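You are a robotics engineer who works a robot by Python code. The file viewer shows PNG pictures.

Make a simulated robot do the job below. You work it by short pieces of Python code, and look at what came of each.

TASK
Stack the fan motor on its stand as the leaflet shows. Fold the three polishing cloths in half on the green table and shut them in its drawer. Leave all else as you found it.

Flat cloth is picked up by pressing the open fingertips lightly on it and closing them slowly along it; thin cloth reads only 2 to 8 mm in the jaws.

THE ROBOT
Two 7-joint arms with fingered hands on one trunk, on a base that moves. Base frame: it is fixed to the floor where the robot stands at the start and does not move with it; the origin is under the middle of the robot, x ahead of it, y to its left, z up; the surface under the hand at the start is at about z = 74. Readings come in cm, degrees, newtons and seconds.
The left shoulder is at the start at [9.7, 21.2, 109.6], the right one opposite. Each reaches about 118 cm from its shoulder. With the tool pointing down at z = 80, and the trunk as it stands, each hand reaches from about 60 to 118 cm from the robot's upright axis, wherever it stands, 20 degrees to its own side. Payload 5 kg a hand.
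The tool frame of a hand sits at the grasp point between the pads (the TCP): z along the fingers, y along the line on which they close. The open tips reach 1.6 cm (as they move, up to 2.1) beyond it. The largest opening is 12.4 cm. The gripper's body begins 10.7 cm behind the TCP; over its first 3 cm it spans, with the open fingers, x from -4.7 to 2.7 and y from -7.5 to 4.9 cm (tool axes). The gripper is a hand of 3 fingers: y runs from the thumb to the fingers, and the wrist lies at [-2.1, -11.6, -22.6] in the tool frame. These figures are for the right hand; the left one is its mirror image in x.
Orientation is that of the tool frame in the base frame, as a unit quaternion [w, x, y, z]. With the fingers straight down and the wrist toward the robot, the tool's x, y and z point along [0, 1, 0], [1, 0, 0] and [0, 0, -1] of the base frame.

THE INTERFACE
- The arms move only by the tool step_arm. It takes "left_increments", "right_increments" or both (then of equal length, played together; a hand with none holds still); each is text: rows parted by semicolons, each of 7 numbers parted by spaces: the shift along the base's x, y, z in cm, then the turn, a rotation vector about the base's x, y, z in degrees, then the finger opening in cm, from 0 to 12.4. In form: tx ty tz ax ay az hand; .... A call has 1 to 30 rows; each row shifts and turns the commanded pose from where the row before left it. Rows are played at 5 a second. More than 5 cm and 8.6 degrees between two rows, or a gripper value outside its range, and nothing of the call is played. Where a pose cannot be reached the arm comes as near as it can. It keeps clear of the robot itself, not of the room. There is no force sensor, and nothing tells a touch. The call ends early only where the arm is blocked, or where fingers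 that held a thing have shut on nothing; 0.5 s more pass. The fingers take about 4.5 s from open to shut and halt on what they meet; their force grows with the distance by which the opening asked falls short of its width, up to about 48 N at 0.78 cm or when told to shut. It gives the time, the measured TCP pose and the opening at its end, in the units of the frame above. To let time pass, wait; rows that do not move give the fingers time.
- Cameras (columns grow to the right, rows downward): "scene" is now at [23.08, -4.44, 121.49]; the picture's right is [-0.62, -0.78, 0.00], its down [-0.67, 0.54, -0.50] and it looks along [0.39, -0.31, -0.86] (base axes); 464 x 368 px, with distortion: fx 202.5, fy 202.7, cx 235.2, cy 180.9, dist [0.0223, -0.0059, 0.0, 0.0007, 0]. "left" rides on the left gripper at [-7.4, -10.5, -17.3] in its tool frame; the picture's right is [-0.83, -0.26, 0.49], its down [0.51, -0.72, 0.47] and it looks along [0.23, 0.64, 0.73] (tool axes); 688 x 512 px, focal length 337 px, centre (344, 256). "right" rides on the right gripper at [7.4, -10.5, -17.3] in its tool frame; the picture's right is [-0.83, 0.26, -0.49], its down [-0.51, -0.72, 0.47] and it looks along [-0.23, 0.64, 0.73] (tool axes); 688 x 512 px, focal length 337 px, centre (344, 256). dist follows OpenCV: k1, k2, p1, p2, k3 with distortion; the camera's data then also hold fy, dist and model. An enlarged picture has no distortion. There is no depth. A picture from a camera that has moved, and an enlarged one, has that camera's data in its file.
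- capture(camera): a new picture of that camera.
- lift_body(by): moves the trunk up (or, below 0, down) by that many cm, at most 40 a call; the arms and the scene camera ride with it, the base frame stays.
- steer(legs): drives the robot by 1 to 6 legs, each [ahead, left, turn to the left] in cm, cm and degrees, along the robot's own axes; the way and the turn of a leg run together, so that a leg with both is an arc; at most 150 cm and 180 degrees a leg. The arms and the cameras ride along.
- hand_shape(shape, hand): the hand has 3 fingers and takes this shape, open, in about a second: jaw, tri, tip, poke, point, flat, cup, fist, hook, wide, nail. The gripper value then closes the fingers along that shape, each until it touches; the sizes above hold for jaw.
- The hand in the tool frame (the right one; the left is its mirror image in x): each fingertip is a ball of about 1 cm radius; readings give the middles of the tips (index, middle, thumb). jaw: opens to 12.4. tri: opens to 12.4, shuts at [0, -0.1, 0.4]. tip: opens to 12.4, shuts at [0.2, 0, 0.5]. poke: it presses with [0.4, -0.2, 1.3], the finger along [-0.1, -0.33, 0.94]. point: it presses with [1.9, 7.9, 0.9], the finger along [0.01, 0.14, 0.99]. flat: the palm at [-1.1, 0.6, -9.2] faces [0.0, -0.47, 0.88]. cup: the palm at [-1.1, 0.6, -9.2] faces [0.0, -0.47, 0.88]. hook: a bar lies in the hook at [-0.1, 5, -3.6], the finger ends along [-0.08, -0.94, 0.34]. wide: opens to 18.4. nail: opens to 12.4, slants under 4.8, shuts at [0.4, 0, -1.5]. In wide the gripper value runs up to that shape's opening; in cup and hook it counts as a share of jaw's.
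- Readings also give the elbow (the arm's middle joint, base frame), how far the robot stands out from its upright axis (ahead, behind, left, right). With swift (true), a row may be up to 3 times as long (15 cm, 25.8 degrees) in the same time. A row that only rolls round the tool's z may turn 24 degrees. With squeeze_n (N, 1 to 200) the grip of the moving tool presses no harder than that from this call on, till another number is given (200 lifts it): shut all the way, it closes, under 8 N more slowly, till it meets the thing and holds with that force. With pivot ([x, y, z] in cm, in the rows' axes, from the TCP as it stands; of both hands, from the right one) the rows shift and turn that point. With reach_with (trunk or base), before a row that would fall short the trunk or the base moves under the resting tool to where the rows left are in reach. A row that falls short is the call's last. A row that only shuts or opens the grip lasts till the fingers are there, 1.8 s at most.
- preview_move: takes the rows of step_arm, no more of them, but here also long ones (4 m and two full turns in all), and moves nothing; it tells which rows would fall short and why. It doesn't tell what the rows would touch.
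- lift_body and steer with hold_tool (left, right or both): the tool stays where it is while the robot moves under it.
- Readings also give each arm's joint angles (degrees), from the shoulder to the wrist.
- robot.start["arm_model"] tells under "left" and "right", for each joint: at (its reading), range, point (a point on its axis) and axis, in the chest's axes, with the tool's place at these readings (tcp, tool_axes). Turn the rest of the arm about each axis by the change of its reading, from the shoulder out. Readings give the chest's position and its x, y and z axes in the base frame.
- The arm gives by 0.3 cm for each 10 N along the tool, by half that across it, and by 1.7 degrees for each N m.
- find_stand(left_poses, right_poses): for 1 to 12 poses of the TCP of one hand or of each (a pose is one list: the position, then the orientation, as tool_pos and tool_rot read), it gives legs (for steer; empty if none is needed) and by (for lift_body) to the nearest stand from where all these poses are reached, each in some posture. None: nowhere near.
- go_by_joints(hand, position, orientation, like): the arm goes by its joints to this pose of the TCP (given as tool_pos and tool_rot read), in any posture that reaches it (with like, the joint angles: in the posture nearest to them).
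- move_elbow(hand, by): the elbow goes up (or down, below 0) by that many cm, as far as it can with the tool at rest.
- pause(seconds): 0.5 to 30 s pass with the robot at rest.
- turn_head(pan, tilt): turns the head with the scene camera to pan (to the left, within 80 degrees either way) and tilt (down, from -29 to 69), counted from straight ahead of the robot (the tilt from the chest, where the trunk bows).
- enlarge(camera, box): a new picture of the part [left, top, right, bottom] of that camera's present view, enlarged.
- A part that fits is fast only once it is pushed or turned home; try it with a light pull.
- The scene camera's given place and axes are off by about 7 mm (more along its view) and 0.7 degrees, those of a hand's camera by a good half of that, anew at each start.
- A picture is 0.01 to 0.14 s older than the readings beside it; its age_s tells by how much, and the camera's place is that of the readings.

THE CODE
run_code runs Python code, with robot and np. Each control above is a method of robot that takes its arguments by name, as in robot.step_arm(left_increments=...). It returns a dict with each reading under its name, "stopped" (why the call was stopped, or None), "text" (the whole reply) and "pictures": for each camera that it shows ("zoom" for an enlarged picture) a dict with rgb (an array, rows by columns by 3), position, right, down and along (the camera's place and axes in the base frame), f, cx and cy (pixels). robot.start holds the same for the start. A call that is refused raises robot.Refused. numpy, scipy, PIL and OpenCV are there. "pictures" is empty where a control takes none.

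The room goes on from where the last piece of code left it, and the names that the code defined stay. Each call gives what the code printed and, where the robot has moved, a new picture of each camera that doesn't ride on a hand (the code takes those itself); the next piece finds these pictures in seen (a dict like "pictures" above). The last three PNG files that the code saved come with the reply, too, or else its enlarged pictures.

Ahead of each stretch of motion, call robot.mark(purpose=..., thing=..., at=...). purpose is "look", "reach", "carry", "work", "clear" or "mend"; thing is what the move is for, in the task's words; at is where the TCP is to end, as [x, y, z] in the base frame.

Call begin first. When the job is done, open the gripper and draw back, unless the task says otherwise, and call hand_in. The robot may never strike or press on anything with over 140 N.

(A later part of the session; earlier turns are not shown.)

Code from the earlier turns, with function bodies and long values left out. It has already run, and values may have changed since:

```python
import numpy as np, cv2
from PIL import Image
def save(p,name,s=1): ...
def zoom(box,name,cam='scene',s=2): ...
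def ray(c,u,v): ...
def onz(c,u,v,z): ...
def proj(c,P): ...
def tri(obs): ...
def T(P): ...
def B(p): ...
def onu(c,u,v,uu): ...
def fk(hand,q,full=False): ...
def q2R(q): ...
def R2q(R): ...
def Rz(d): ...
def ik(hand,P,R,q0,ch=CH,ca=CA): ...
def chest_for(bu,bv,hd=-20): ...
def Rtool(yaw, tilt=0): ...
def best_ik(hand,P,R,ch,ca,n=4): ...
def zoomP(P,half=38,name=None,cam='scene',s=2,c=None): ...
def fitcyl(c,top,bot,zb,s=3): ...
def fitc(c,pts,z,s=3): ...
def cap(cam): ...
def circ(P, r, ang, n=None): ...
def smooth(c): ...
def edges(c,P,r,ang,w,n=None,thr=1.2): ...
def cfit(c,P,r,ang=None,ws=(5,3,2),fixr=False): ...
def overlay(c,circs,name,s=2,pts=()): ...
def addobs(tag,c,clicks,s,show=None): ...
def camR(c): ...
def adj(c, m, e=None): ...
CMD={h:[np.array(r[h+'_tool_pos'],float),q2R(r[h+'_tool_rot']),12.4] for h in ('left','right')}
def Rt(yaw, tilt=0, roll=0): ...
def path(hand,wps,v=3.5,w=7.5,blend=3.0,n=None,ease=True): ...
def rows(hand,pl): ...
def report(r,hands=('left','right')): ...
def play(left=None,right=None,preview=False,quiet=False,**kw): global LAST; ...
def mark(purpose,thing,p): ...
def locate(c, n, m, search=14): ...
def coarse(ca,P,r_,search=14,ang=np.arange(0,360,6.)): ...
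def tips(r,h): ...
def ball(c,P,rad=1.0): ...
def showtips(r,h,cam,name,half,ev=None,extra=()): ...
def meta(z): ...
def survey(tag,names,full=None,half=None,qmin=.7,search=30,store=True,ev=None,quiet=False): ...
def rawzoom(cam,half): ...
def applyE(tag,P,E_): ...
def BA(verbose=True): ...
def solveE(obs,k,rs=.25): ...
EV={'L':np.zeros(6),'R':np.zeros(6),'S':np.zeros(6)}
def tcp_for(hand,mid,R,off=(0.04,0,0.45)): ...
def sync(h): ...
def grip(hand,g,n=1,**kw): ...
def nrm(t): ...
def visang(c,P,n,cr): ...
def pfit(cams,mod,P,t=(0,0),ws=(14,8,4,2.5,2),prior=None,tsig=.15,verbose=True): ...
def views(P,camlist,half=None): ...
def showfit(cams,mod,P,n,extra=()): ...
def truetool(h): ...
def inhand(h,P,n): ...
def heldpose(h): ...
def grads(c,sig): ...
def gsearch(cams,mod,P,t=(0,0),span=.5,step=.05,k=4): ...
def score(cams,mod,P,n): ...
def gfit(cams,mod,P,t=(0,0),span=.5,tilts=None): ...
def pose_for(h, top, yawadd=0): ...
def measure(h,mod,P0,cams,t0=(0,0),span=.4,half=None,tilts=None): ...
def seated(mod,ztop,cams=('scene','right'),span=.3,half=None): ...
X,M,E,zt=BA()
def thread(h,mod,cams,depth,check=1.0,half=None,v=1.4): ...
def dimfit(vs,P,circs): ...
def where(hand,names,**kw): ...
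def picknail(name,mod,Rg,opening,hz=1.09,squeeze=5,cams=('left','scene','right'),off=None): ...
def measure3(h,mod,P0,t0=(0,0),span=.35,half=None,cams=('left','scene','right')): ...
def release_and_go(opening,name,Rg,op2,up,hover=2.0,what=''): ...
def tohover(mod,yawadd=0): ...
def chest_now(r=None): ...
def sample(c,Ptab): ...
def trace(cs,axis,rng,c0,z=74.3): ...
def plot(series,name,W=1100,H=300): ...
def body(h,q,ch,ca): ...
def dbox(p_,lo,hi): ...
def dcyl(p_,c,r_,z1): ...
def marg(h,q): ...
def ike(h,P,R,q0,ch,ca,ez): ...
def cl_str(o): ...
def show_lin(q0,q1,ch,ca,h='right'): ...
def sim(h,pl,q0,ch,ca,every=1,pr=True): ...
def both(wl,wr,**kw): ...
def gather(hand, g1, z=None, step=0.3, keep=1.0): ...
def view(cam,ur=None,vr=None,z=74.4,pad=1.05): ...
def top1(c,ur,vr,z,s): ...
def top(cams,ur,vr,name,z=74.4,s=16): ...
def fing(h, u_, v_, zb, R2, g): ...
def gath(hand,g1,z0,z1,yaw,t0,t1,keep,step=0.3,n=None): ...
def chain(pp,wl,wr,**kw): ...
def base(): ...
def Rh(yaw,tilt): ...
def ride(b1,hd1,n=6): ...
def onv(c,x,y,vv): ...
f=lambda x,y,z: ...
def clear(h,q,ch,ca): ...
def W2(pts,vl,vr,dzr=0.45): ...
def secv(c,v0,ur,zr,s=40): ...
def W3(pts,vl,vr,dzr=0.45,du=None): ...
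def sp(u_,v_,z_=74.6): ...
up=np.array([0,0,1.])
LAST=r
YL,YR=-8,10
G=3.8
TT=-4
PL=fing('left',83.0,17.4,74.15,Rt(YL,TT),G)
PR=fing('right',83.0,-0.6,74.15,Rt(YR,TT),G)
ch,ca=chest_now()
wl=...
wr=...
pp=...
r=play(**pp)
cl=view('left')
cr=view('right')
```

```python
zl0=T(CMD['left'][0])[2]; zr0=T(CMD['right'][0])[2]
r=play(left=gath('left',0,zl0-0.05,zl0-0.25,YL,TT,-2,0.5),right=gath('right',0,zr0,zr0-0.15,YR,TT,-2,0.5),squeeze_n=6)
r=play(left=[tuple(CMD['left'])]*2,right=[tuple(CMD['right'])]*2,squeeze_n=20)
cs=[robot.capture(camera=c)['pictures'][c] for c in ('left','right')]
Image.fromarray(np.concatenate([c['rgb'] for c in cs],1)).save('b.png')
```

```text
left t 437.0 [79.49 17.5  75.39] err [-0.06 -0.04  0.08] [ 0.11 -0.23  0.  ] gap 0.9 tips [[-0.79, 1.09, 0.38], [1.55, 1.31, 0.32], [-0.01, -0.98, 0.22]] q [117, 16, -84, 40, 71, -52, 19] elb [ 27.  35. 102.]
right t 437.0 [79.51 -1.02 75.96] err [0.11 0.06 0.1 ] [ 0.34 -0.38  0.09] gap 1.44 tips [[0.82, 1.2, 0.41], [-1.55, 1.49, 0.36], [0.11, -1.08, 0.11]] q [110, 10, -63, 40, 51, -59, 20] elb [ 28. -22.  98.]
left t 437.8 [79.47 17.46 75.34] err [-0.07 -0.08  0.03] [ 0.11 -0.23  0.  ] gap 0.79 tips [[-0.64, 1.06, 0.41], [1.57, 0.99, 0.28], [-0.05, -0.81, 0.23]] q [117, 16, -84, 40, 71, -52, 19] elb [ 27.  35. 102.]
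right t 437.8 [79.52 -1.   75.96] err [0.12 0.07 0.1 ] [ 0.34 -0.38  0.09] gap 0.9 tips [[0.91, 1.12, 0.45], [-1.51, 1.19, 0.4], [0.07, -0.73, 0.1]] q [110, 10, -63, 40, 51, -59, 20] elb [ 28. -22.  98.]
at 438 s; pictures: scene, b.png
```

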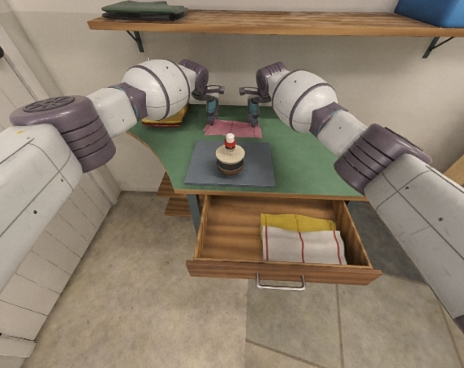

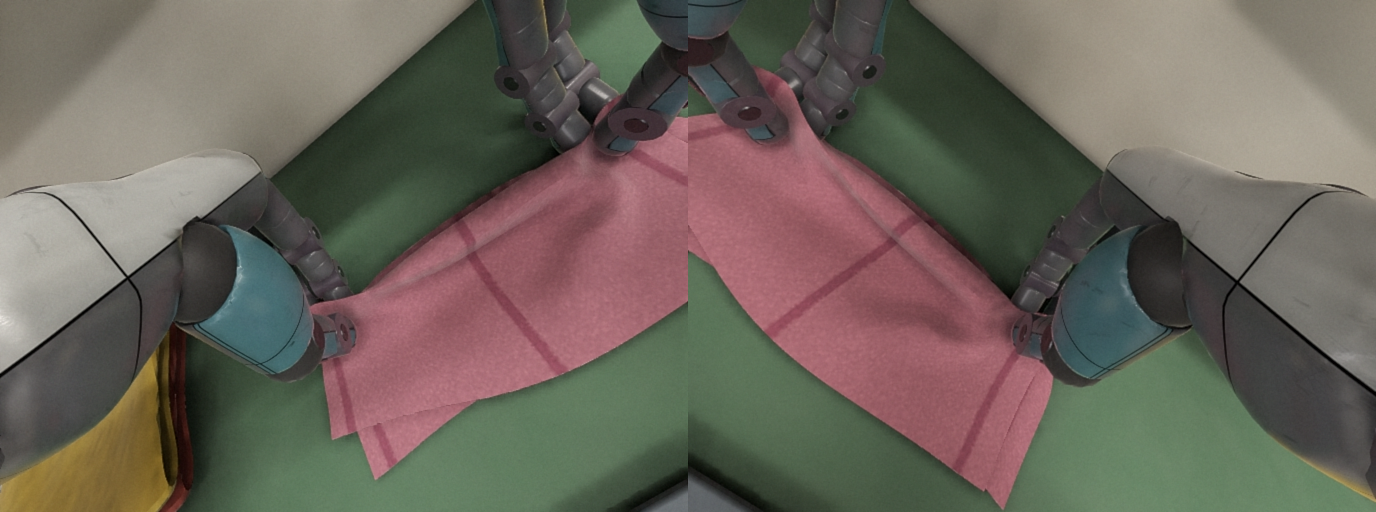

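```python
mark('carry','pink polishing cloth',(33,1,67.5))
pl0=T(CMD['left'][0]); pr0=T(CMD['right'][0]); print(pl0,pr0)
VL,VR=pl0[1],pr0[1]; DU=0.0
pp=both(*W2([(79.2,0,77.5,0),(78,0,80.3,3)],VL,VR,dzr=0.5),v=1.3)
for h in pp: sim(h,pp[h],LAST[h+'_joint angles'],ch,ca,pr=False)
r=play(**pp)
cs=[robot.capture(camera=c)['pictures'][c] for c in ('left','right')]
Image.fromarray(np.concatenate([c['rgb'] for c in cs],1)).save('b.png')
pts=[(73.5,-1,86,8),(67,-8,90.5,8),(60,-21,91,5),(38,-22,91,0),(30,-12,89,-6),(26,-7.3,82,-8)]
pp=both(*W2(pts,VL,VR,dzr=0.5),v=2.8)
p2=chain(pp,*W2([(24,-7.3,76.5,-10),(28,-7.3,72,-10),(32.3,-7.3,67.6,-10)],VL,VR,dzr=0.5),v=1.5)
ch,ca=chest_now()
for h in pp: sim(h,p2[h],LAST[h+'_joint angles'],ch,ca,every=3)
```

```text
[79.54 17.54 75.31] [79.4  -1.08 75.86]
left {'shelf': (4.9, 'wrist'), 'wall': (15.8, 'hand'), 'motor': (13.7, 'fore'), 'table': (5.6, 'hand'), 'drawer': (24.8, 'fore')} [119.  23. -85.  54.  66. -51.  29.] e0.0
right {'shelf': (4.4, 'wrist'), 'wall': (15.9, 'hand'), 'motor': (13.1, 'fore'), 'table': (6.1, 'hand'), 'drawer': (19.2, 'elbow')} [110.  16. -63.  54.  47. -62.  27.] e0.0
left t 439.6 [77.99 17.53 80.31] err [-0.01 -0.01  0.01] [-0.1   0.15  0.16] gap 0.79 tips [[-0.64, 1.06, 0.41], [1.57, 0.99, 0.28], [-0.05, -0.81, 0.23]] q [118, 23, -84, 54, 65, -52, 28] elb [ 26.  40. 104.]
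right t 439.6 [78.09 -1.02 80.84] err [0.09 0.05 0.04] [-0.04 -0.11  0.09] gap 0.54 tips [[0.76, 1.1, 0.4], [-1.49, 0.89, 0.32], [0.1, -0.77, 0.27]] q [110, 15, -63, 54, 46, -62, 27] elb [ 28. -27.  98.]
l 0 [77. 17. 81.] [119, 25, -84, 58, 63, -52, 31] e0.0 el [ 25.  42. 104.] s 5 w 19 m 14 t 11 d 28
l 3 [72. 15. 87.] [121, 31, -84, 75, 56, -56, 43] e0.0 el [ 23.  47. 106.] s 8 w 24 m 13 t 17 d 27
l 6 [67.  9. 90.] [123, 31, -84, 85, 54, -63, 52] e0.0 el [ 23.  46. 108.] s 8 w 29 m 11 t 20 d 27
l 9 [63.  2. 91.] [124, 27, -85, 89, 53, -69, 58] e0.0 el [ 25.  43. 108.] s 10 w 33 m 9 t 20 d 28
l 12 [58. -3. 91.] [125, 23, -85, 93, 52, -75, 64] e0.0 el [ 26.  40. 109.] s 13 w 38 m 10 t 21 d 30
l 15 [50. -4. 91.] [125, 26, -85, 105, 53, -81, 71] e0.0 el [ 25.  42. 109.] s 20 w 46 m 9 t 21 d 29
l 18 [42. -4. 91.] [125, 27, -84, 116, 55, -88, 79] e0.0 el [ 25.  43. 109.] s 27 w 54 m 10 t 21 d 29
l 21 [35. -1. 90.] [125, 31, -84, 125, 58, -91, 82] e0.0 el [ 23.  47. 109.] s 33 w 60 m 11 t 20 d 26
l 24 [30.  5. 89.] [123, 40, -83, 133, 61, -91, 82] e0.0 el [ 19.  53. 108.] s 38 w 64 m 12 t 20 d 23
l 27 [27. 10. 83.] [119, 47, -87, 139, 56, -88, 82] e0.0 el [ 15.  57. 105.] s 43 w 68 m 12 t 16 d 16
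l 30 [25. 10. 80.] [116, 48, -89, 140, 53, -87, 83] e0.0 el [ 14.  58. 104.] s 45 w 69 m 13 t 15 d 13
l 33 [25. 10. 76.] [113, 48, -91, 139, 50, -86, 83] e0.0 el [ 14.  58. 102.] s 47 w 69 m 12 t 12 d 10
l 36 [27. 10. 73.] [111, 47, -93, 135, 47, -83, 81] e0.0 el [ 14.  57. 100.] s 47 w 67 m 10 t 9 d 6
l 39 [30. 10. 70.] [109, 46, -94, 130, 44, -79, 79] e0.0 el [14. 57. 99.] s 46 w 64 m 7 t 5 d 4
l 42 [32. 10. 68.] [108, 45, -95, 125, 43, -76, 77] e0.0 el [15. 56. 98.] s 45 w 62 m 5 t 2 d 2
r 0 [77. -1. 82.] [109, 17, -63, 58, 46, -63, 29] e0.0 el [ 27. -29.  98.] s 5 w 19 m 14 t 12 d 19
r 3 [72. -4. 87.] [108, 26, -61, 76, 43, -68, 36] e0.0 el [ 25. -36.  98.] s 7 w 24 m 14 t 17 d 19
r 6 [67. -9. 91.] [107, 35, -59, 87, 47, -72, 37] e0.0 el [ 22. -42.  98.] s 8 w 29 m 18 t 20 d 20
r 9 [ 63. -16.  91.] [105, 43, -57, 94, 51, -73, 35] e0.0 el [ 18. -48.  99.] s 10 w 33 m 22 t 21 d 23
r 12 [ 58. -22.  91.] [103, 51, -55, 101, 56, -74, 34] e0.0 el [ 13. -53.  99.] s 13 w 38 m 27 t 21 d 26
r 15 [ 50. -23.  92.] [101, 58, -54, 113, 58, -78, 39] e0.0 el [  9. -57. 100.] s 19 w 46 m 26 t 21 d 26
r 18 [ 42. -23.  92.] [99, 65, -52, 124, 61, -80, 45] e0.0 el [  4. -60. 101.] s 27 w 54 m 26 t 21 d 25
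r 21 [ 35. -20.  91.] [99, 66, -53, 133, 62, -85, 52] e0.0 el [  4. -60. 101.] s 33 w 60 m 25 t 21 d 26
r 24 [ 30. -13.  89.] [100, 59, -56, 138, 62, -93, 61] e0.0 el [  8. -57.  99.] s 37 w 64 m 21 t 20 d 23
r 27 [27. -9. 84.] [96, 54, -61, 141, 54, -96, 68] e0.0 el [ 10. -55.  96.] s 43 w 68 m 18 t 17 d 17
r 30 [25. -8. 81.] [94, 53, -64, 142, 51, -95, 69] e0.0 el [ 10. -54.  94.] s 45 w 69 m 18 t 15 d 14
r 33 [25. -8. 77.] [91, 54, -66, 141, 47, -93, 69] e0.0 el [  9. -54.  93.] s 47 w 69 m 17 t 13 d 10
r 36 [27. -8. 74.] [89, 53, -68, 137, 44, -89, 67] e0.0 el [  9. -54.  92.] s 47 w 67 m 16 t 9 d 8
r 39 [30. -8. 71.] [88, 52, -69, 132, 42, -86, 65] e0.0 el [  9. -54.  91.] s 46 w 64 m 14 t 5 d 7
r 42 [32. -8. 68.] [87, 51, -70, 128, 41, -83, 63] e0.0 el [  9. -53.  90.] s 45 w 62 m 12 t 2 d 8
at 440 s; pictures: scene, b.png
```

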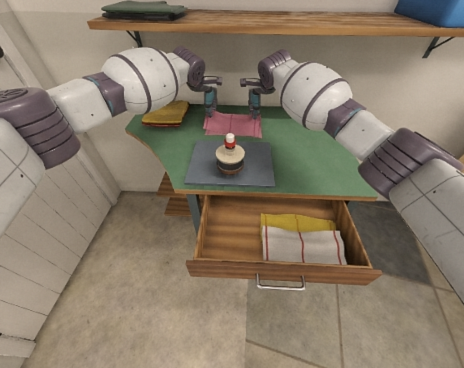

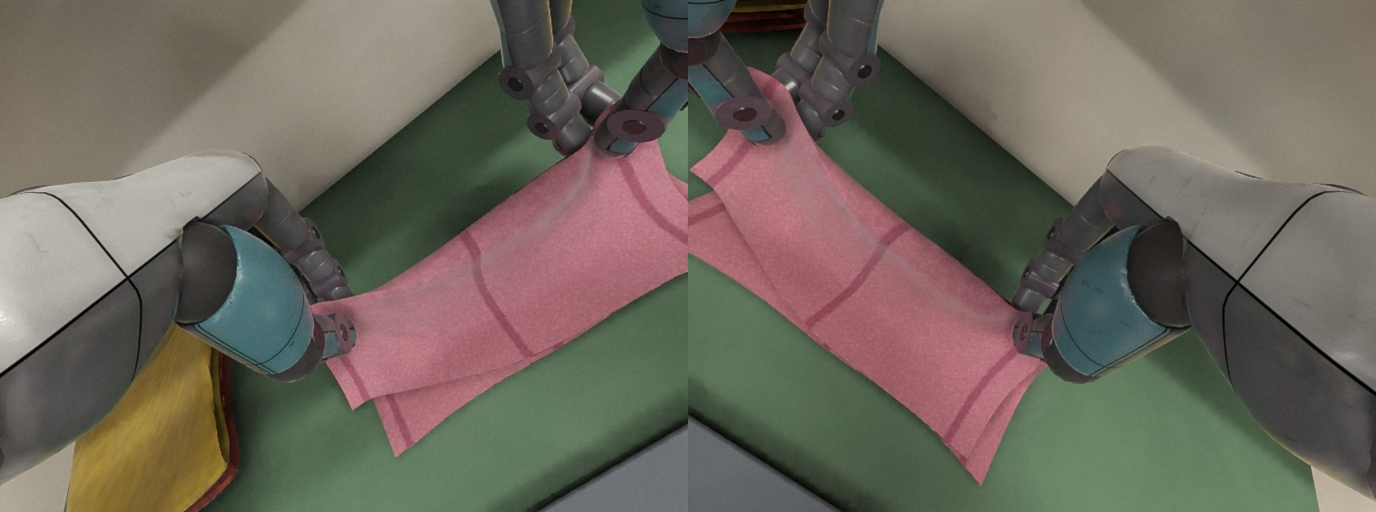

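```python
pts=[(73.5,-1,86,8),(67,-8,90.5,8),(60,-21.5,91,5),(38,-22.5,91,0),(30,-12,89,-6),(26.5,-7.6,82,-9)]
pp=both(*W2(pts,VL,VR,dzr=0.5),v=2.9)
r=play(**pp,preview=True)
if 'every row is in reach' in r['text']:
    r=play(**pp)
    cl=view('left'); cr=view('right')
    Image.fromarray(np.concatenate([cl['rgb'],cr['rgb']],1)).save('a.png')
    z=adj(zoomP(B((26,1,74)),64,'b.png',cam='scene'),M['S'],EV['S'])
```

```text
28 every row is in reach
left fingertips at the last pose, as now bent (base frame): [[28.8, -0.8, 81.5], [29.8, 1.3, 81.6], [27.5, 0.7, 82.0]]
right fingertips at the last pose, as now bent (base frame): [[23.2, -16.6, 82.0], [22.6, -18.8, 82.1], [21.2, -16.9, 82.5]]
left t 445.8 [26.43  9.95 82.  ] err [-0.07  0.01  0.  ] [-0.13 -0.23 -0.06] gap 0.79 tips [[-0.64, 1.06, 0.41], [1.57, 0.99, 0.28], [-0.05, -0.81, 0.23]] q [118, 47, -87, 138, 56, -88, 81] elb [ 15.  57. 105.]
right t 445.8 [26.57 -8.65 82.51] err [0.07 0.02 0.01] [ 0.11 -0.35 -0.17] gap 0.54 tips [[0.76, 1.1, 0.4], [-1.49, 0.89, 0.32], [0.1, -0.77, 0.27]] q [96, 53, -62, 141, 54, -96, 68] elb [ 11. -54.  95.]
at 447 s; pictures: scene, a.png, b.png
```

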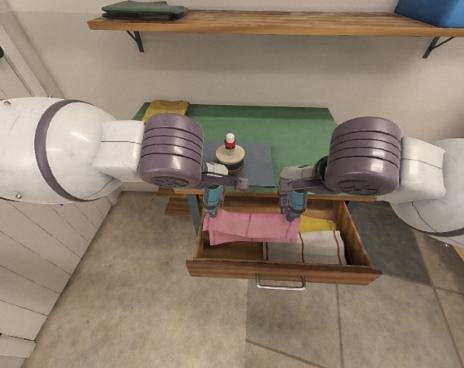

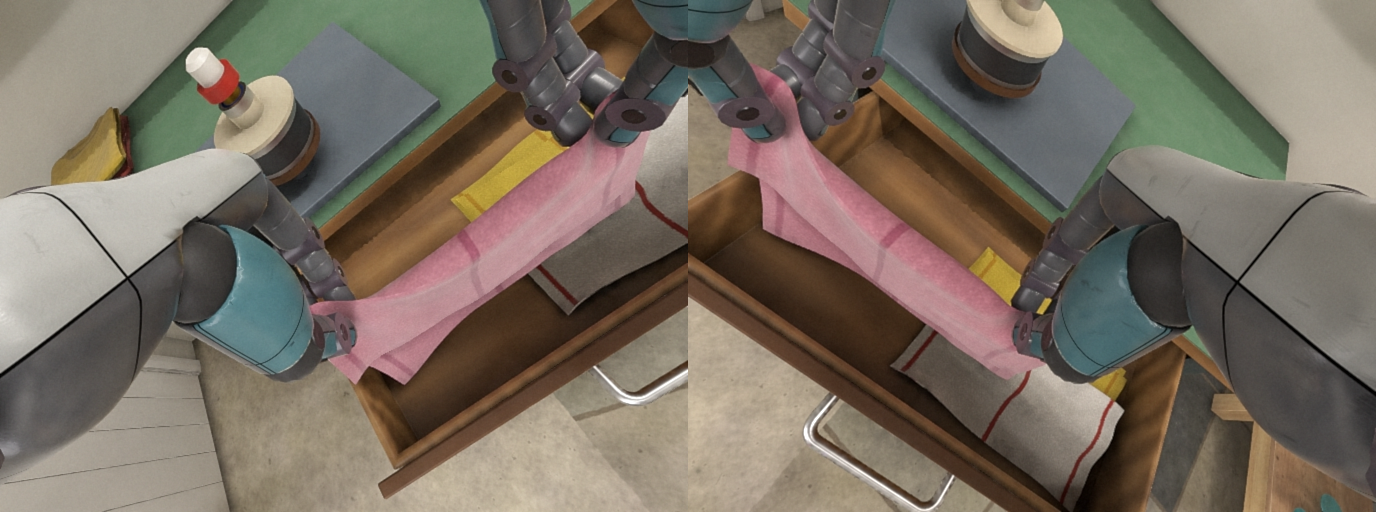

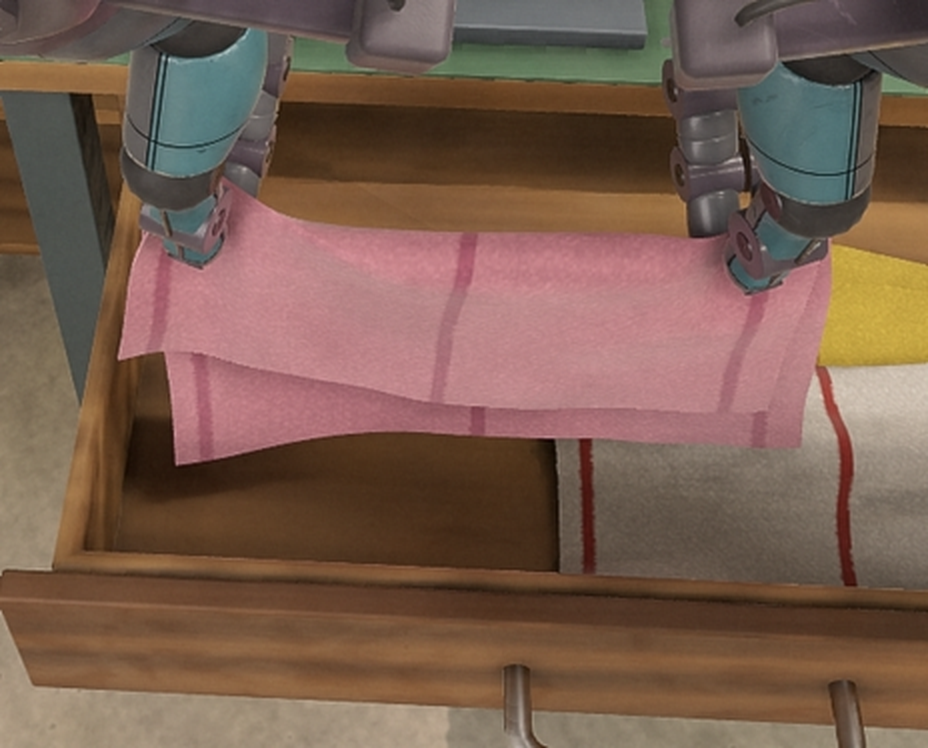

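```python
for nm,ob in dict(top_lc=[(z,118/2,360/2),(cl,356,384),(cr,727-688,163)],low_lc=[(z,176/2,465/2),(cl,405,384),(cr,763-688,229)],top_mid=[(z,438/2,402/2),(cl,480,298),(cr,871-688,283)],top_rs=[(z,725/2,411/2),(cl,603,204)],low_rc=[(z,802/2,446/2),(cl,634,203)],ridge=[(z,224/2,176/2),(cr,762-688,66)]).items():
    P,e=tri(ob); print(nm,T(P),e)
print(T(onz(z,478/2,434/2,71.5)),T(onz(z,760/2,446/2,71.5)))
zr=robot.enlarge(camera='right',box=[0,30,300,254])['pictures']['zoom']; save(zr,'a.png')
zl=robot.enlarge(camera='left',box=[460,60,688,230])['pictures']['zoom']; save(zl,'b.png')
zl2=robot.enlarge(camera='left',box=[500,200,660,320])['pictures']['zoom']; save(zl2,'c.png')
```

```text
top_lc [24.33 13.13 75.85] [0.07, 0.14, 0.08]
low_lc [23.65 11.44 69.08] [0.08, 0.14, 0.08]
top_mid [24.57  1.52 73.51] [0.1, 0.22, 0.19]
top_rs [25.25 -9.59 72.9 ] [0.14, 0.14]
low_rc [ 24.96 -12.7   70.3 ] [0.33, 0.33]
ridge [25.27  8.88 86.67] [0.35, 0.35]
[24.4  -0.22 71.5 ] [ 24.5 -11.   71.5]
at 447 s; pictures: a.png, b.png, c.png
```

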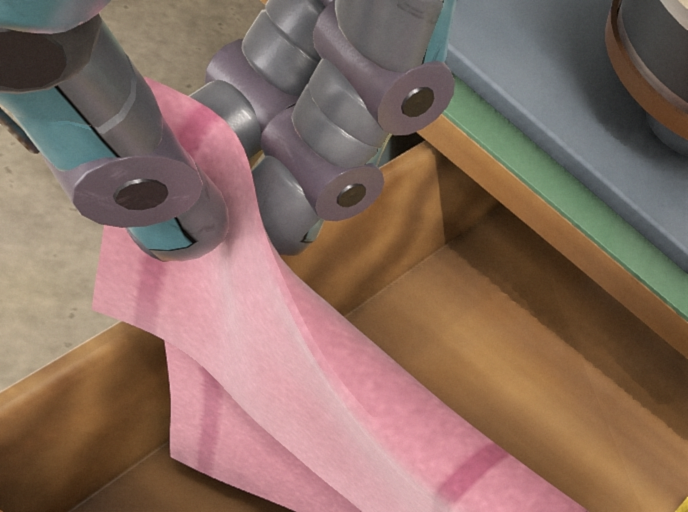

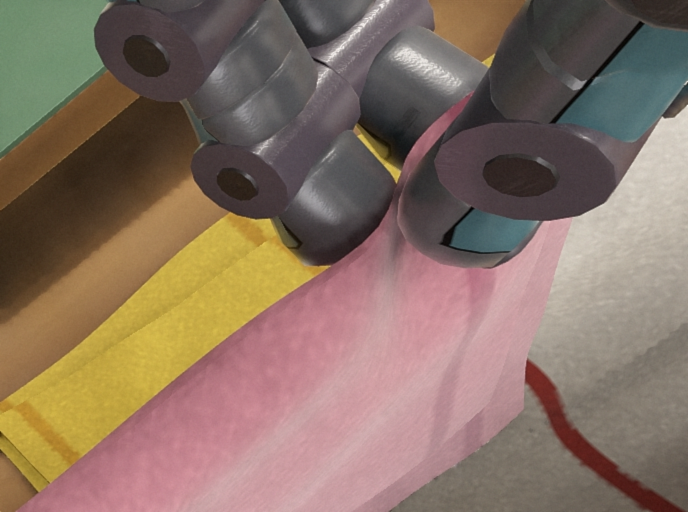

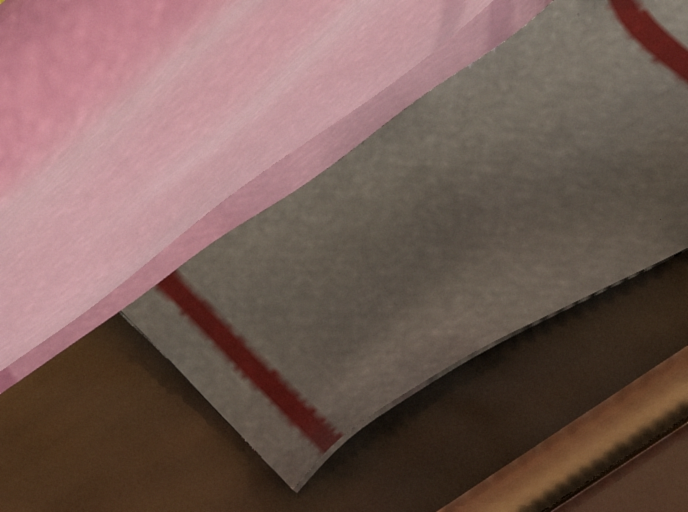

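```python
wl=[((24.3,9.95,78),Rt(YL,-14),None),((24.4,9.95,76.6),None,None),((25.4,9.95,73.6),None,None)]
wr=[((24.2,-8.65,78.5),Rt(YR,-14),None),((24.2,-8.65,77.2),None,None),((24.8,-8.6,75.2),None,None)]
pp=both(wl,wr,v=1.2,blend=0.8)
for h in pp: sim(h,pp[h],LAST[h+'_joint angles'],ch,ca,every=3)
r=play(**pp,preview=True)
if 'every row is in reach' in r['text']:
    r=play(**pp)
    cl=view('left'); cr=view('right')
    Image.fromarray(np.concatenate([cl['rgb'],cr['rgb']],1)).save('a.png')
    z=adj(zoomP(B((25,1,69)),60,'b.png',cam='scene'),M['S'],EV['S'])
```

```text
l 0 [26. 10. 81.] [117, 47, -87, 138, 57, -88, 82] e0.0 el [ 15.  57. 104.] s 44 w 68 m 12 t 15 d 15
l 3 [25. 10. 78.] [115, 47, -89, 138, 57, -87, 82] e0.0 el [ 15.  57. 103.] s 46 w 69 m 12 t 14 d 12
l 6 [25. 10. 75.] [113, 47, -91, 136, 53, -86, 81] e0.0 el [ 15.  57. 101.] s 47 w 69 m 12 t 11 d 8
l 8 [25. 10. 74.] [111, 46, -92, 135, 52, -84, 81] e0.0 el [ 15.  57. 101.] s 48 w 68 m 11 t 10 d 7
r 0 [26. -9. 82.] [96, 53, -62, 141, 54, -96, 68] e0.0 el [ 10. -54.  95.] s 43 w 68 m 17 t 16 d 16
r 3 [25. -9. 79.] [94, 53, -64, 140, 54, -96, 69] e0.0 el [ 10. -54.  94.] s 46 w 69 m 18 t 14 d 13
r 6 [24. -9. 77.] [91, 53, -66, 140, 52, -94, 68] e0.0 el [  9. -54.  93.] s 47 w 69 m 18 t 12 d 10
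r 8 [25. -9. 75.] [90, 53, -67, 139, 50, -93, 68] e0.0 el [  9. -54.  92.] s 48 w 69 m 17 t 11 d 9
9 every row is in reach
left fingertips at the last pose, as now bent (base frame): [[27.7, -0.4, 73.0], [28.8, 1.7, 73.1], [26.5, 1.1, 73.6]]
right fingertips at the last pose, as now bent (base frame): [[21.5, -15.9, 74.6], [20.9, -18.1, 74.7], [19.6, -16.3, 75.2]]
left t 449.0 [25.29  9.94 73.55] err [-0.11 -0.01 -0.05] [ 0.17  0.08 -0.05] gap 0.79 tips [[-0.79, 1.06, 0.36], [1.57, 0.99, 0.28], [-0.05, -0.81, 0.23]] q [112, 46, -93, 135, 52, -84, 81] elb [ 15.  57. 101.]
right t 449.0 [24.92 -8.56 75.24] err [0.12 0.04 0.04] [ 0.26 -0.08 -0.08] gap 0.54 tips [[0.76, 1.1, 0.4], [-1.49, 0.89, 0.32], [0.1, -0.77, 0.27]] q [90, 53, -67, 138, 50, -93, 68] elb [  9. -54.  92.]
at 449 s; pictures: scene, a.png, b.png
```

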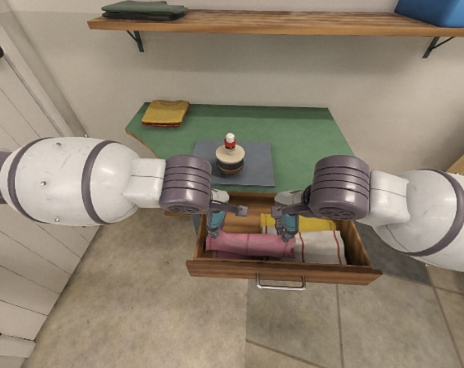

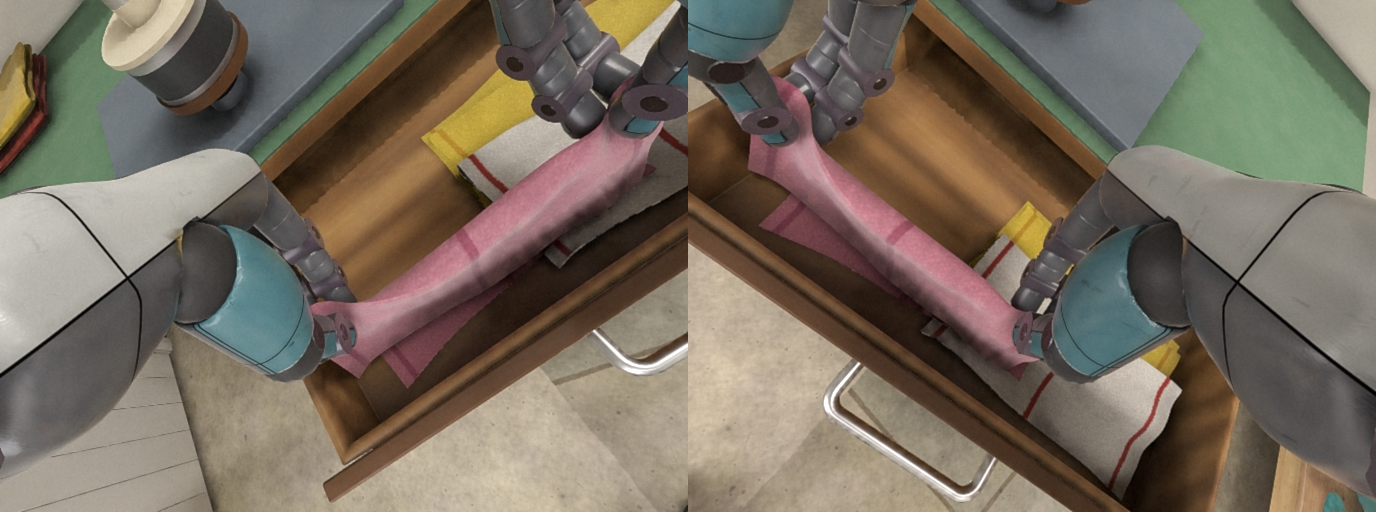

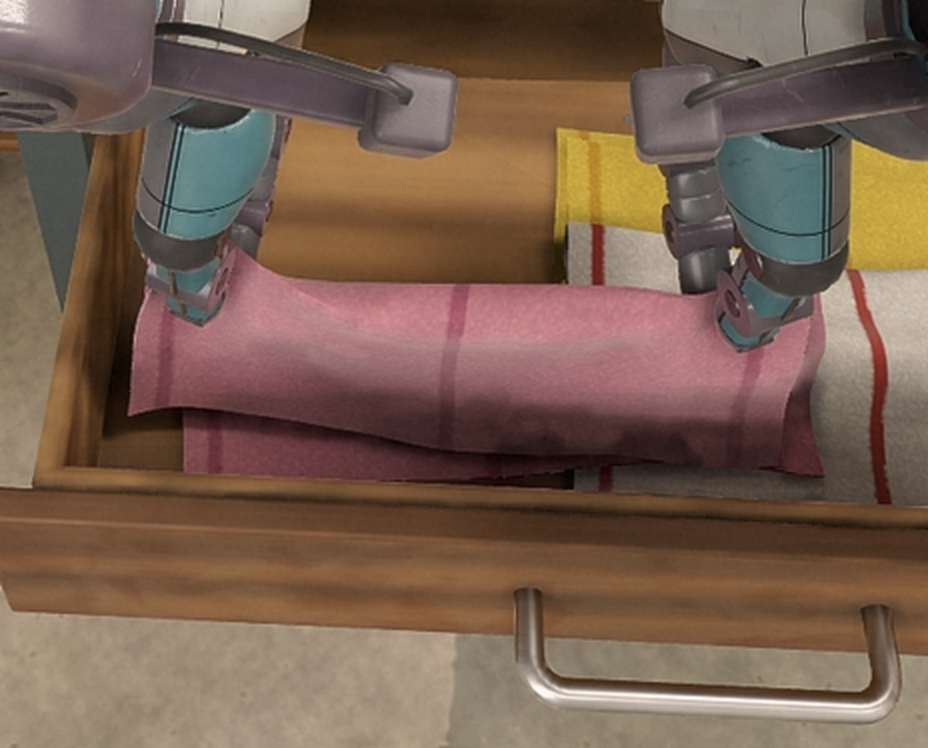

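```python
for nm,ob in dict(top_lc=[(z,127/2,416/2),(cl,359,378),(cr,748-688,170)],low_lc=[(cl,407,388),(cr,759-688,225)],top_mid=[(z,447/2,449/2),(cl,483,291),(cr,886-688,281)],low_mid=[(z,490/2,478/2),(cl,507,291),(cr,894-688,297)],top_rc=[(z,779/2,467/2),(cl,641,180)],low_rc=[(z,823/2,477/2),(cl,656,171),(cr,1020-688,380)]).items():
    P,e=tri(ob); print(nm,T(P),e)
print(T(onz(cl,407,388,64.35)),T(onz(cr,71,225,64.35)))
top(['scene','left','right'],(18,38),(-18,17),'a.png',z=64.6,s=13)
```

```text
top_lc [22.9  12.95 67.07] [0.05, 0.05, 0.03]
low_lc [20.61 10.71 64.42] [0.04, 0.04]
top_mid [23.07  1.02 65.16] [0.17, 0.23, 0.17]
low_mid [22.27 -0.44 64.76] [0.36, 0.3, 0.12]
top_rc [ 22.88 -11.63  65.85] [0.03, 0.03]
low_rc [ 23.18 -13.58  64.34] [0.06, 0.12, 0.12]
[20.58 10.73 64.35] [20.67 10.74 64.35]
at 449 s; pictures: a.png
```

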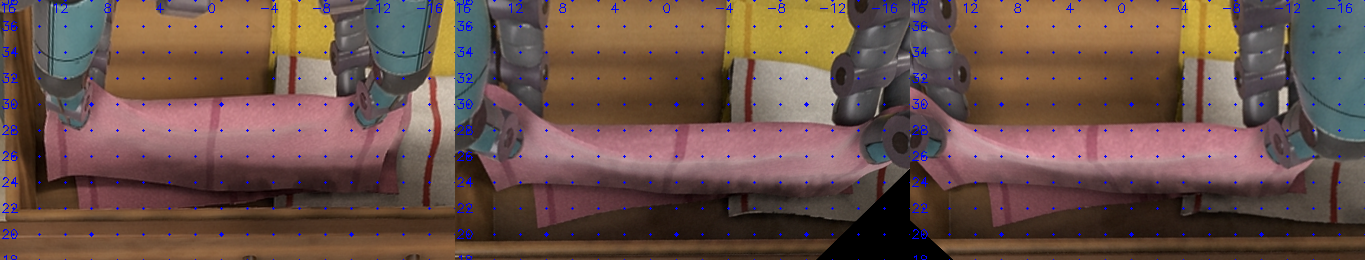

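```python
wl=[((24.3,8.7,71.6),None,None),((25.0,8.6,70.2),Rt(YL,-17),None),((26.8,8.5,68.4),Rt(YL,-24),None),((28.2,8.4,67.5),Rt(YL,-30),None)]
wr=[((24.7,-9.75,74.7),None,None),((26.1,-9.8,73.1),None,None),((28.9,-9.9,70.5),None,None),((31.0,-9.95,69.2),Rt(YR,-16),None)]
# same timing for both hands
def seg(wl,wr,ns):
    pp=None
    for a_,b_,n_ in zip(wl,wr,ns):
        pp=both([a_],[b_],n=n_,ease=False) if pp is None else chain(pp,[a_],[b_],n=n_,ease=False)
    return pp
pp=seg(wl,wr,[3,2,3,3])
for h in pp: sim(h,pp[h],LAST[h+'_joint angles'],ch,ca,every=3)
r=play(**pp,preview=True)
if 'every row is in reach' in r['text']:
    r=play(**pp)
    cl=view('left'); cr=view('right')
    Image.fromarray(np.concatenate([cl['rgb'],cr['rgb']],1)).save('a.png')
    z=adj(zoomP(B((27,1,67)),60,'b.png',cam='scene'),M['S'],EV['S'])
    top(['scene','left','right'],(18,38),(-18,17),'c.png',z=64.8,s=13)
```

```text
l 0 [25. 10. 73.] [111, 46, -93, 135, 51, -84, 82] e0.0 el [ 15.  56. 100.] s 48 w 68 m 12 t 10 d 6
l 3 [25.  9. 71.] [110, 44, -94, 133, 50, -84, 83] e0.0 el [16. 55. 99.] s 48 w 69 m 12 t 9 d 5
l 6 [26.  9. 69.] [110, 43, -94, 127, 57, -82, 78] e0.0 el [16. 54. 99.] s 45 w 66 m 9 t 6 d 4
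l 9 [28.  8. 68.] [110, 41, -93, 121, 64, -82, 73] e0.0 el [17. 53. 99.] s 42 w 64 m 7 t 4 d 3
l 10 [28.  8. 68.] [110, 40, -93, 118, 66, -82, 71] e0.0 el [18. 53. 98.] s 40 w 63 m 6 t 3 d 3
r 0 [25. -9. 75.] [90, 54, -67, 139, 50, -92, 68] e0.0 el [  9. -54.  93.] s 48 w 69 m 17 t 11 d 9
r 3 [ 25. -10.  74.] [89, 55, -67, 138, 49, -90, 66] e0.0 el [  8. -55.  93.] s 48 w 68 m 17 t 10 d 8
r 6 [ 28. -10.  71.] [88, 54, -68, 133, 47, -87, 64] e0.0 el [  8. -55.  92.] s 46 w 66 m 16 t 6 d 7
r 9 [ 30. -10.  70.] [88, 52, -69, 128, 48, -86, 61] e0.0 el [  9. -54.  91.] s 44 w 63 m 14 t 4 d 8
r 10 [ 31. -10.  69.] [88, 52, -69, 127, 48, -85, 61] e0.0 el [  9. -53.  91.] s 43 w 62 m 13 t 3 d 8
11 every row is in reach
left fingertips at the last pose, as now bent (base frame): [[29.6, -2.8, 66.6], [30.7, -0.7, 66.8], [28.6, -1.4, 67.8]]
right fingertips at the last pose, as now bent (base frame): [[26.9, -19.3, 68.5], [26.3, -21.5, 68.7], [25.0, -19.6, 69.2]]
left t 451.9 [28.08  8.36 67.57] err [-0.12 -0.04  0.07] [ 0.18 -0.08  0.16] gap 0.79 tips [[-0.79, 1.06, 0.36], [1.57, 0.99, 0.23], [-0.05, -0.81, 0.23]] q [110, 40, -93, 119, 66, -82, 72] elb [18. 53. 98.]
right t 451.9 [31.08 -9.87 69.23] err [0.08 0.08 0.03] [ 0.1  -0.14 -0.09] gap 0.54 tips [[0.76, 1.1, 0.4], [-1.49, 0.89, 0.32], [0.1, -0.77, 0.27]] q [88, 52, -68, 127, 48, -85, 61] elb [  9. -53.  91.]
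at 452 s; pictures: scene, a.png, b.png, c.png
```

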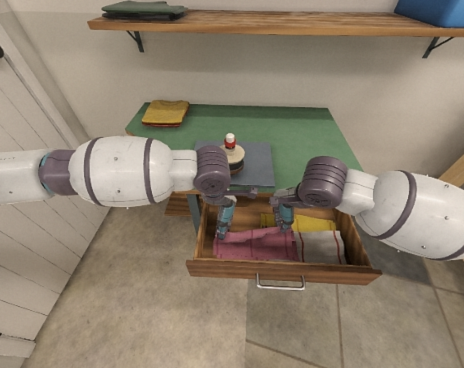

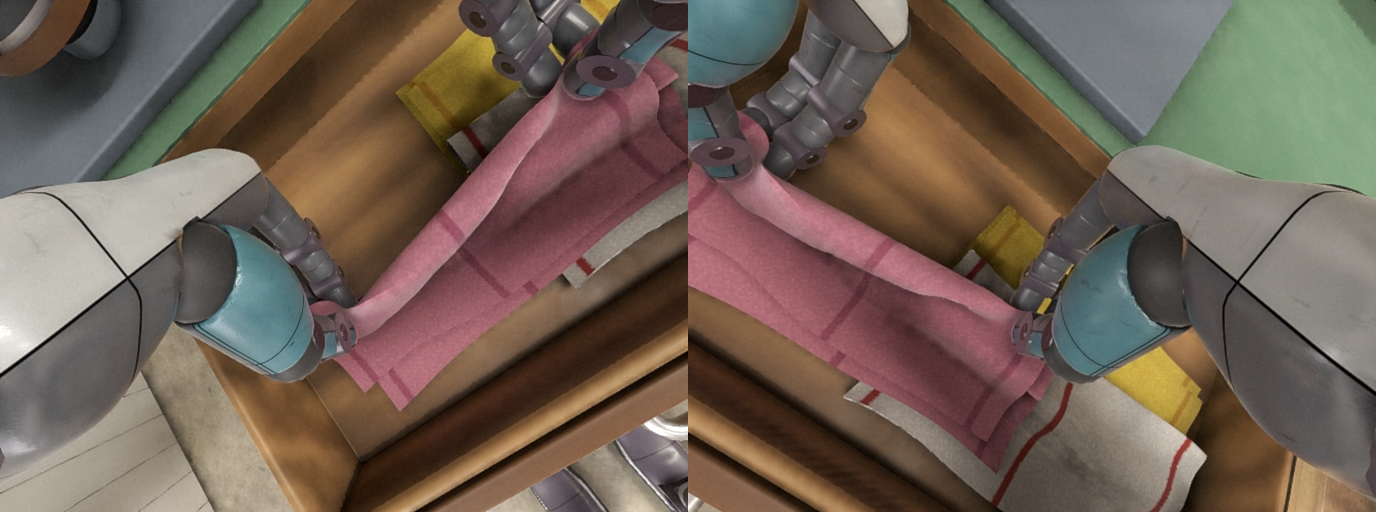

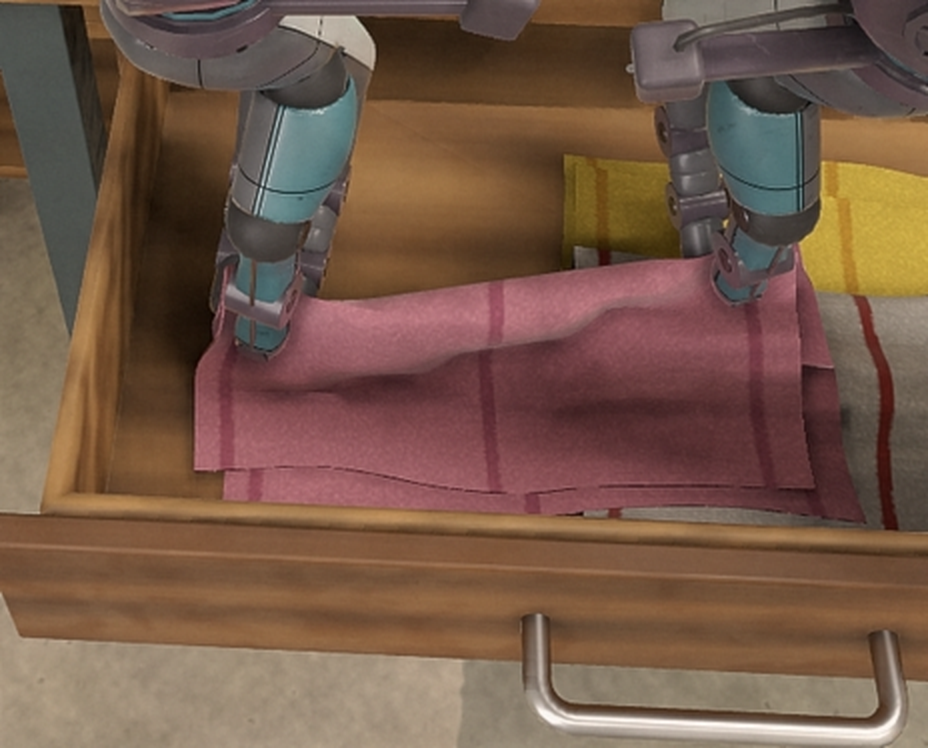

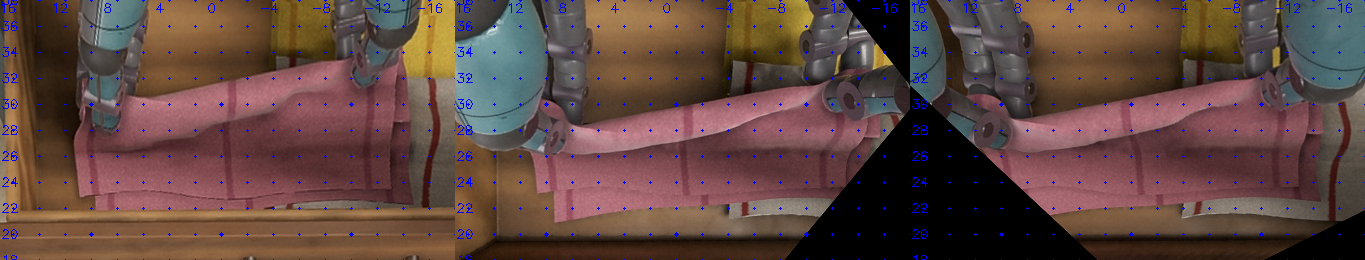

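```python
pp=both([((30.4,8.5,67.2),Rt(YL,-24),None)],[((33.0,-9.95,69.0),Rt(YR,-8),None)],n=4,ease=False)
for h in pp: sim(h,pp[h],LAST[h+'_joint angles'],ch,ca,pr=False)
r=play(**pp)
cl=view('left'); cr=view('right')
Image.fromarray(np.concatenate([cl['rgb'],cr['rgb']],1)).save('a.png')
z=adj(zoomP(B((27,1,67)),60,'b.png',cam='scene'),M['S'],EV['S'])
top(['scene','left','right'],(18,38),(-18,17),'c.png',z=64.8,s=13)
```

```text
left {'shelf': (40.5, 'wrist'), 'wall': (61.9, 'hand'), 'motor': (4.9, 'hand'), 'table': (1.7, 'hand'), 'drawer': (2.6, 'hand')} [109.  41. -93. 119.  60. -80.  72.] e0.0
right {'shelf': (43.3, 'wrist'), 'wall': (61.3, 'hand'), 'motor': (13.0, 'hand'), 'table': (1.8, 'hand'), 'drawer': (8.2, 'thumb')} [ 87.  53. -69. 128.  40. -81.  62.] e0.0
left t 453.1 [30.32  8.42 67.2 ] err [-0.08 -0.08  0.  ] [ 0.27 -0.09  0.09] gap 0.79 tips [[-0.79, 1.06, 0.36], [1.57, 0.99, 0.23], [-0.05, -0.81, 0.23]] q [109, 40, -93, 119, 60, -80, 72] elb [17. 53. 98.]
right t 453.1 [33.09 -9.79 69.06] err [0.09 0.16 0.06] [-0.   -0.19 -0.08] gap 0.54 tips [[0.76, 1.1, 0.4], [-1.49, 0.89, 0.32], [0.1, -0.77, 0.27]] q [86, 53, -69, 128, 40, -81, 62] elb [  8. -54.  90.]
at 453 s; pictures: scene, a.png, b.png, c.png
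```

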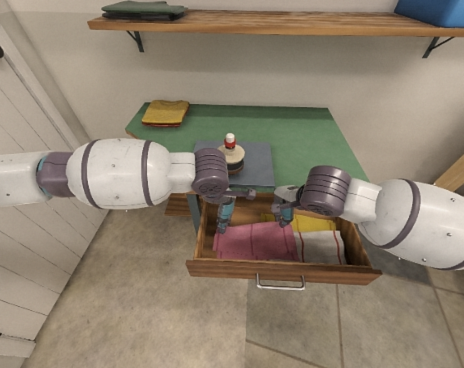

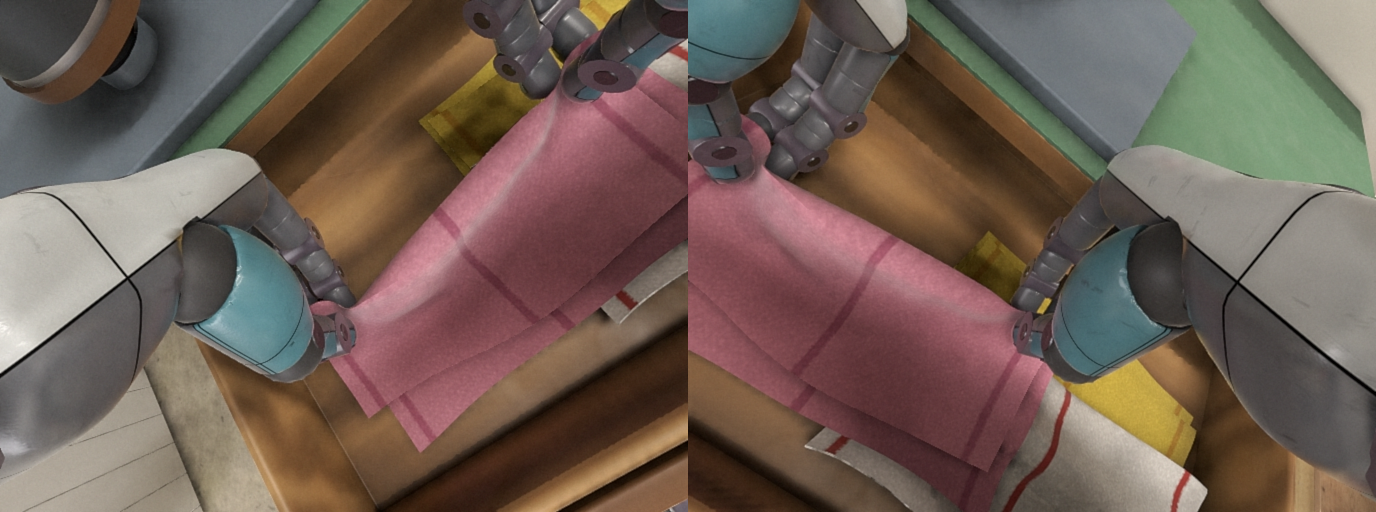

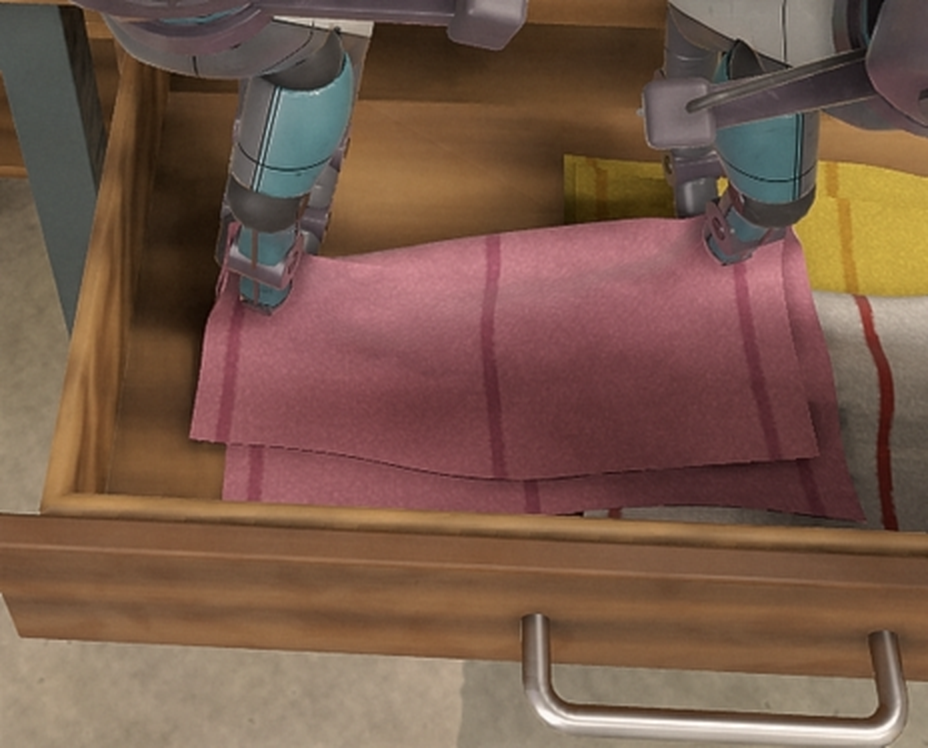

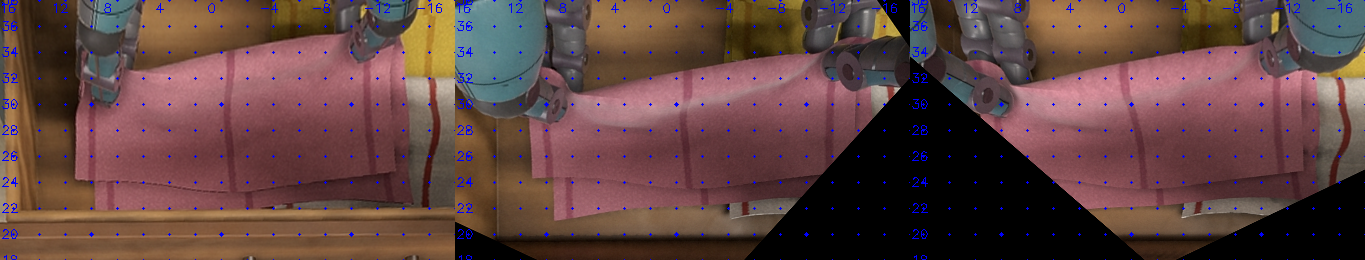

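```python
pp=both([((28.2,8.3,67.4),Rt(YL,-40),None)],[((32.6,-9.8,68.8),Rt(YR,-12),None)],n=5,ease=False)
for h in pp: sim(h,pp[h],LAST[h+'_joint angles'],ch,ca,pr=False)
r=play(**pp,preview=True)
if 'every row is in reach' in r['text']:
    r=play(**pp)
    cl=view('left'); cr=view('right')
    Image.fromarray(np.concatenate([cl['rgb'],cr['rgb']],1)).save('a.png')
    z=adj(zoomP(B((27,1,67)),60,'b.png',cam='scene'),M['S'],EV['S'])
    top(['scene','left','right'],(18,38),(-18,17),'c.png',z=64.8,s=13)
```

```text
left {'shelf': (36.7, 'wrist'), 'wall': (61.6, 'wrist'), 'motor': (4.9, 'hand'), 'table': (1.8, 'hand'), 'drawer': (2.5, 'hand')} [109.  37. -92. 112.  76. -85.  66.] e0.0
right {'shelf': (43.3, 'wrist'), 'wall': (61.2, 'hand'), 'motor': (12.7, 'hand'), 'table': (1.5, 'hand'), 'drawer': (8.1, 'hand')} [ 87.  52. -69. 127.  44. -83.  61.] e0.0
5 every row is in reach
left fingertips at the last pose, as now bent (base frame): [[29.4, -2.9, 66.4], [30.5, -0.8, 66.6], [28.6, -1.5, 67.8]]
right fingertips at the last pose, as now bent (base frame): [[28.4, -19.7, 68.2], [27.9, -21.9, 68.3], [26.5, -20.0, 68.8]]
left t 454.6 [28.09  8.21 67.35] err [-0.11 -0.09 -0.05] [ 0.01 -0.19 -0.04] gap 0.79 tips [[-0.79, 1.06, 0.36], [1.57, 0.99, 0.23], [-0.05, -0.81, 0.23]] q [110, 37, -92, 112, 76, -85, 66] elb [19. 51. 98.]
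right t 454.6 [32.63 -9.68 68.81] err [0.03 0.12 0.01] [ 0.11 -0.08 -0.04] gap 0.54 tips [[0.76, 1.1, 0.4], [-1.49, 0.89, 0.32], [0.1, -0.77, 0.27]] q [88, 52, -69, 127, 44, -83, 61] elb [  9. -54.  91.]
at 455 s; pictures: scene, a.png, b.png, c.png
```

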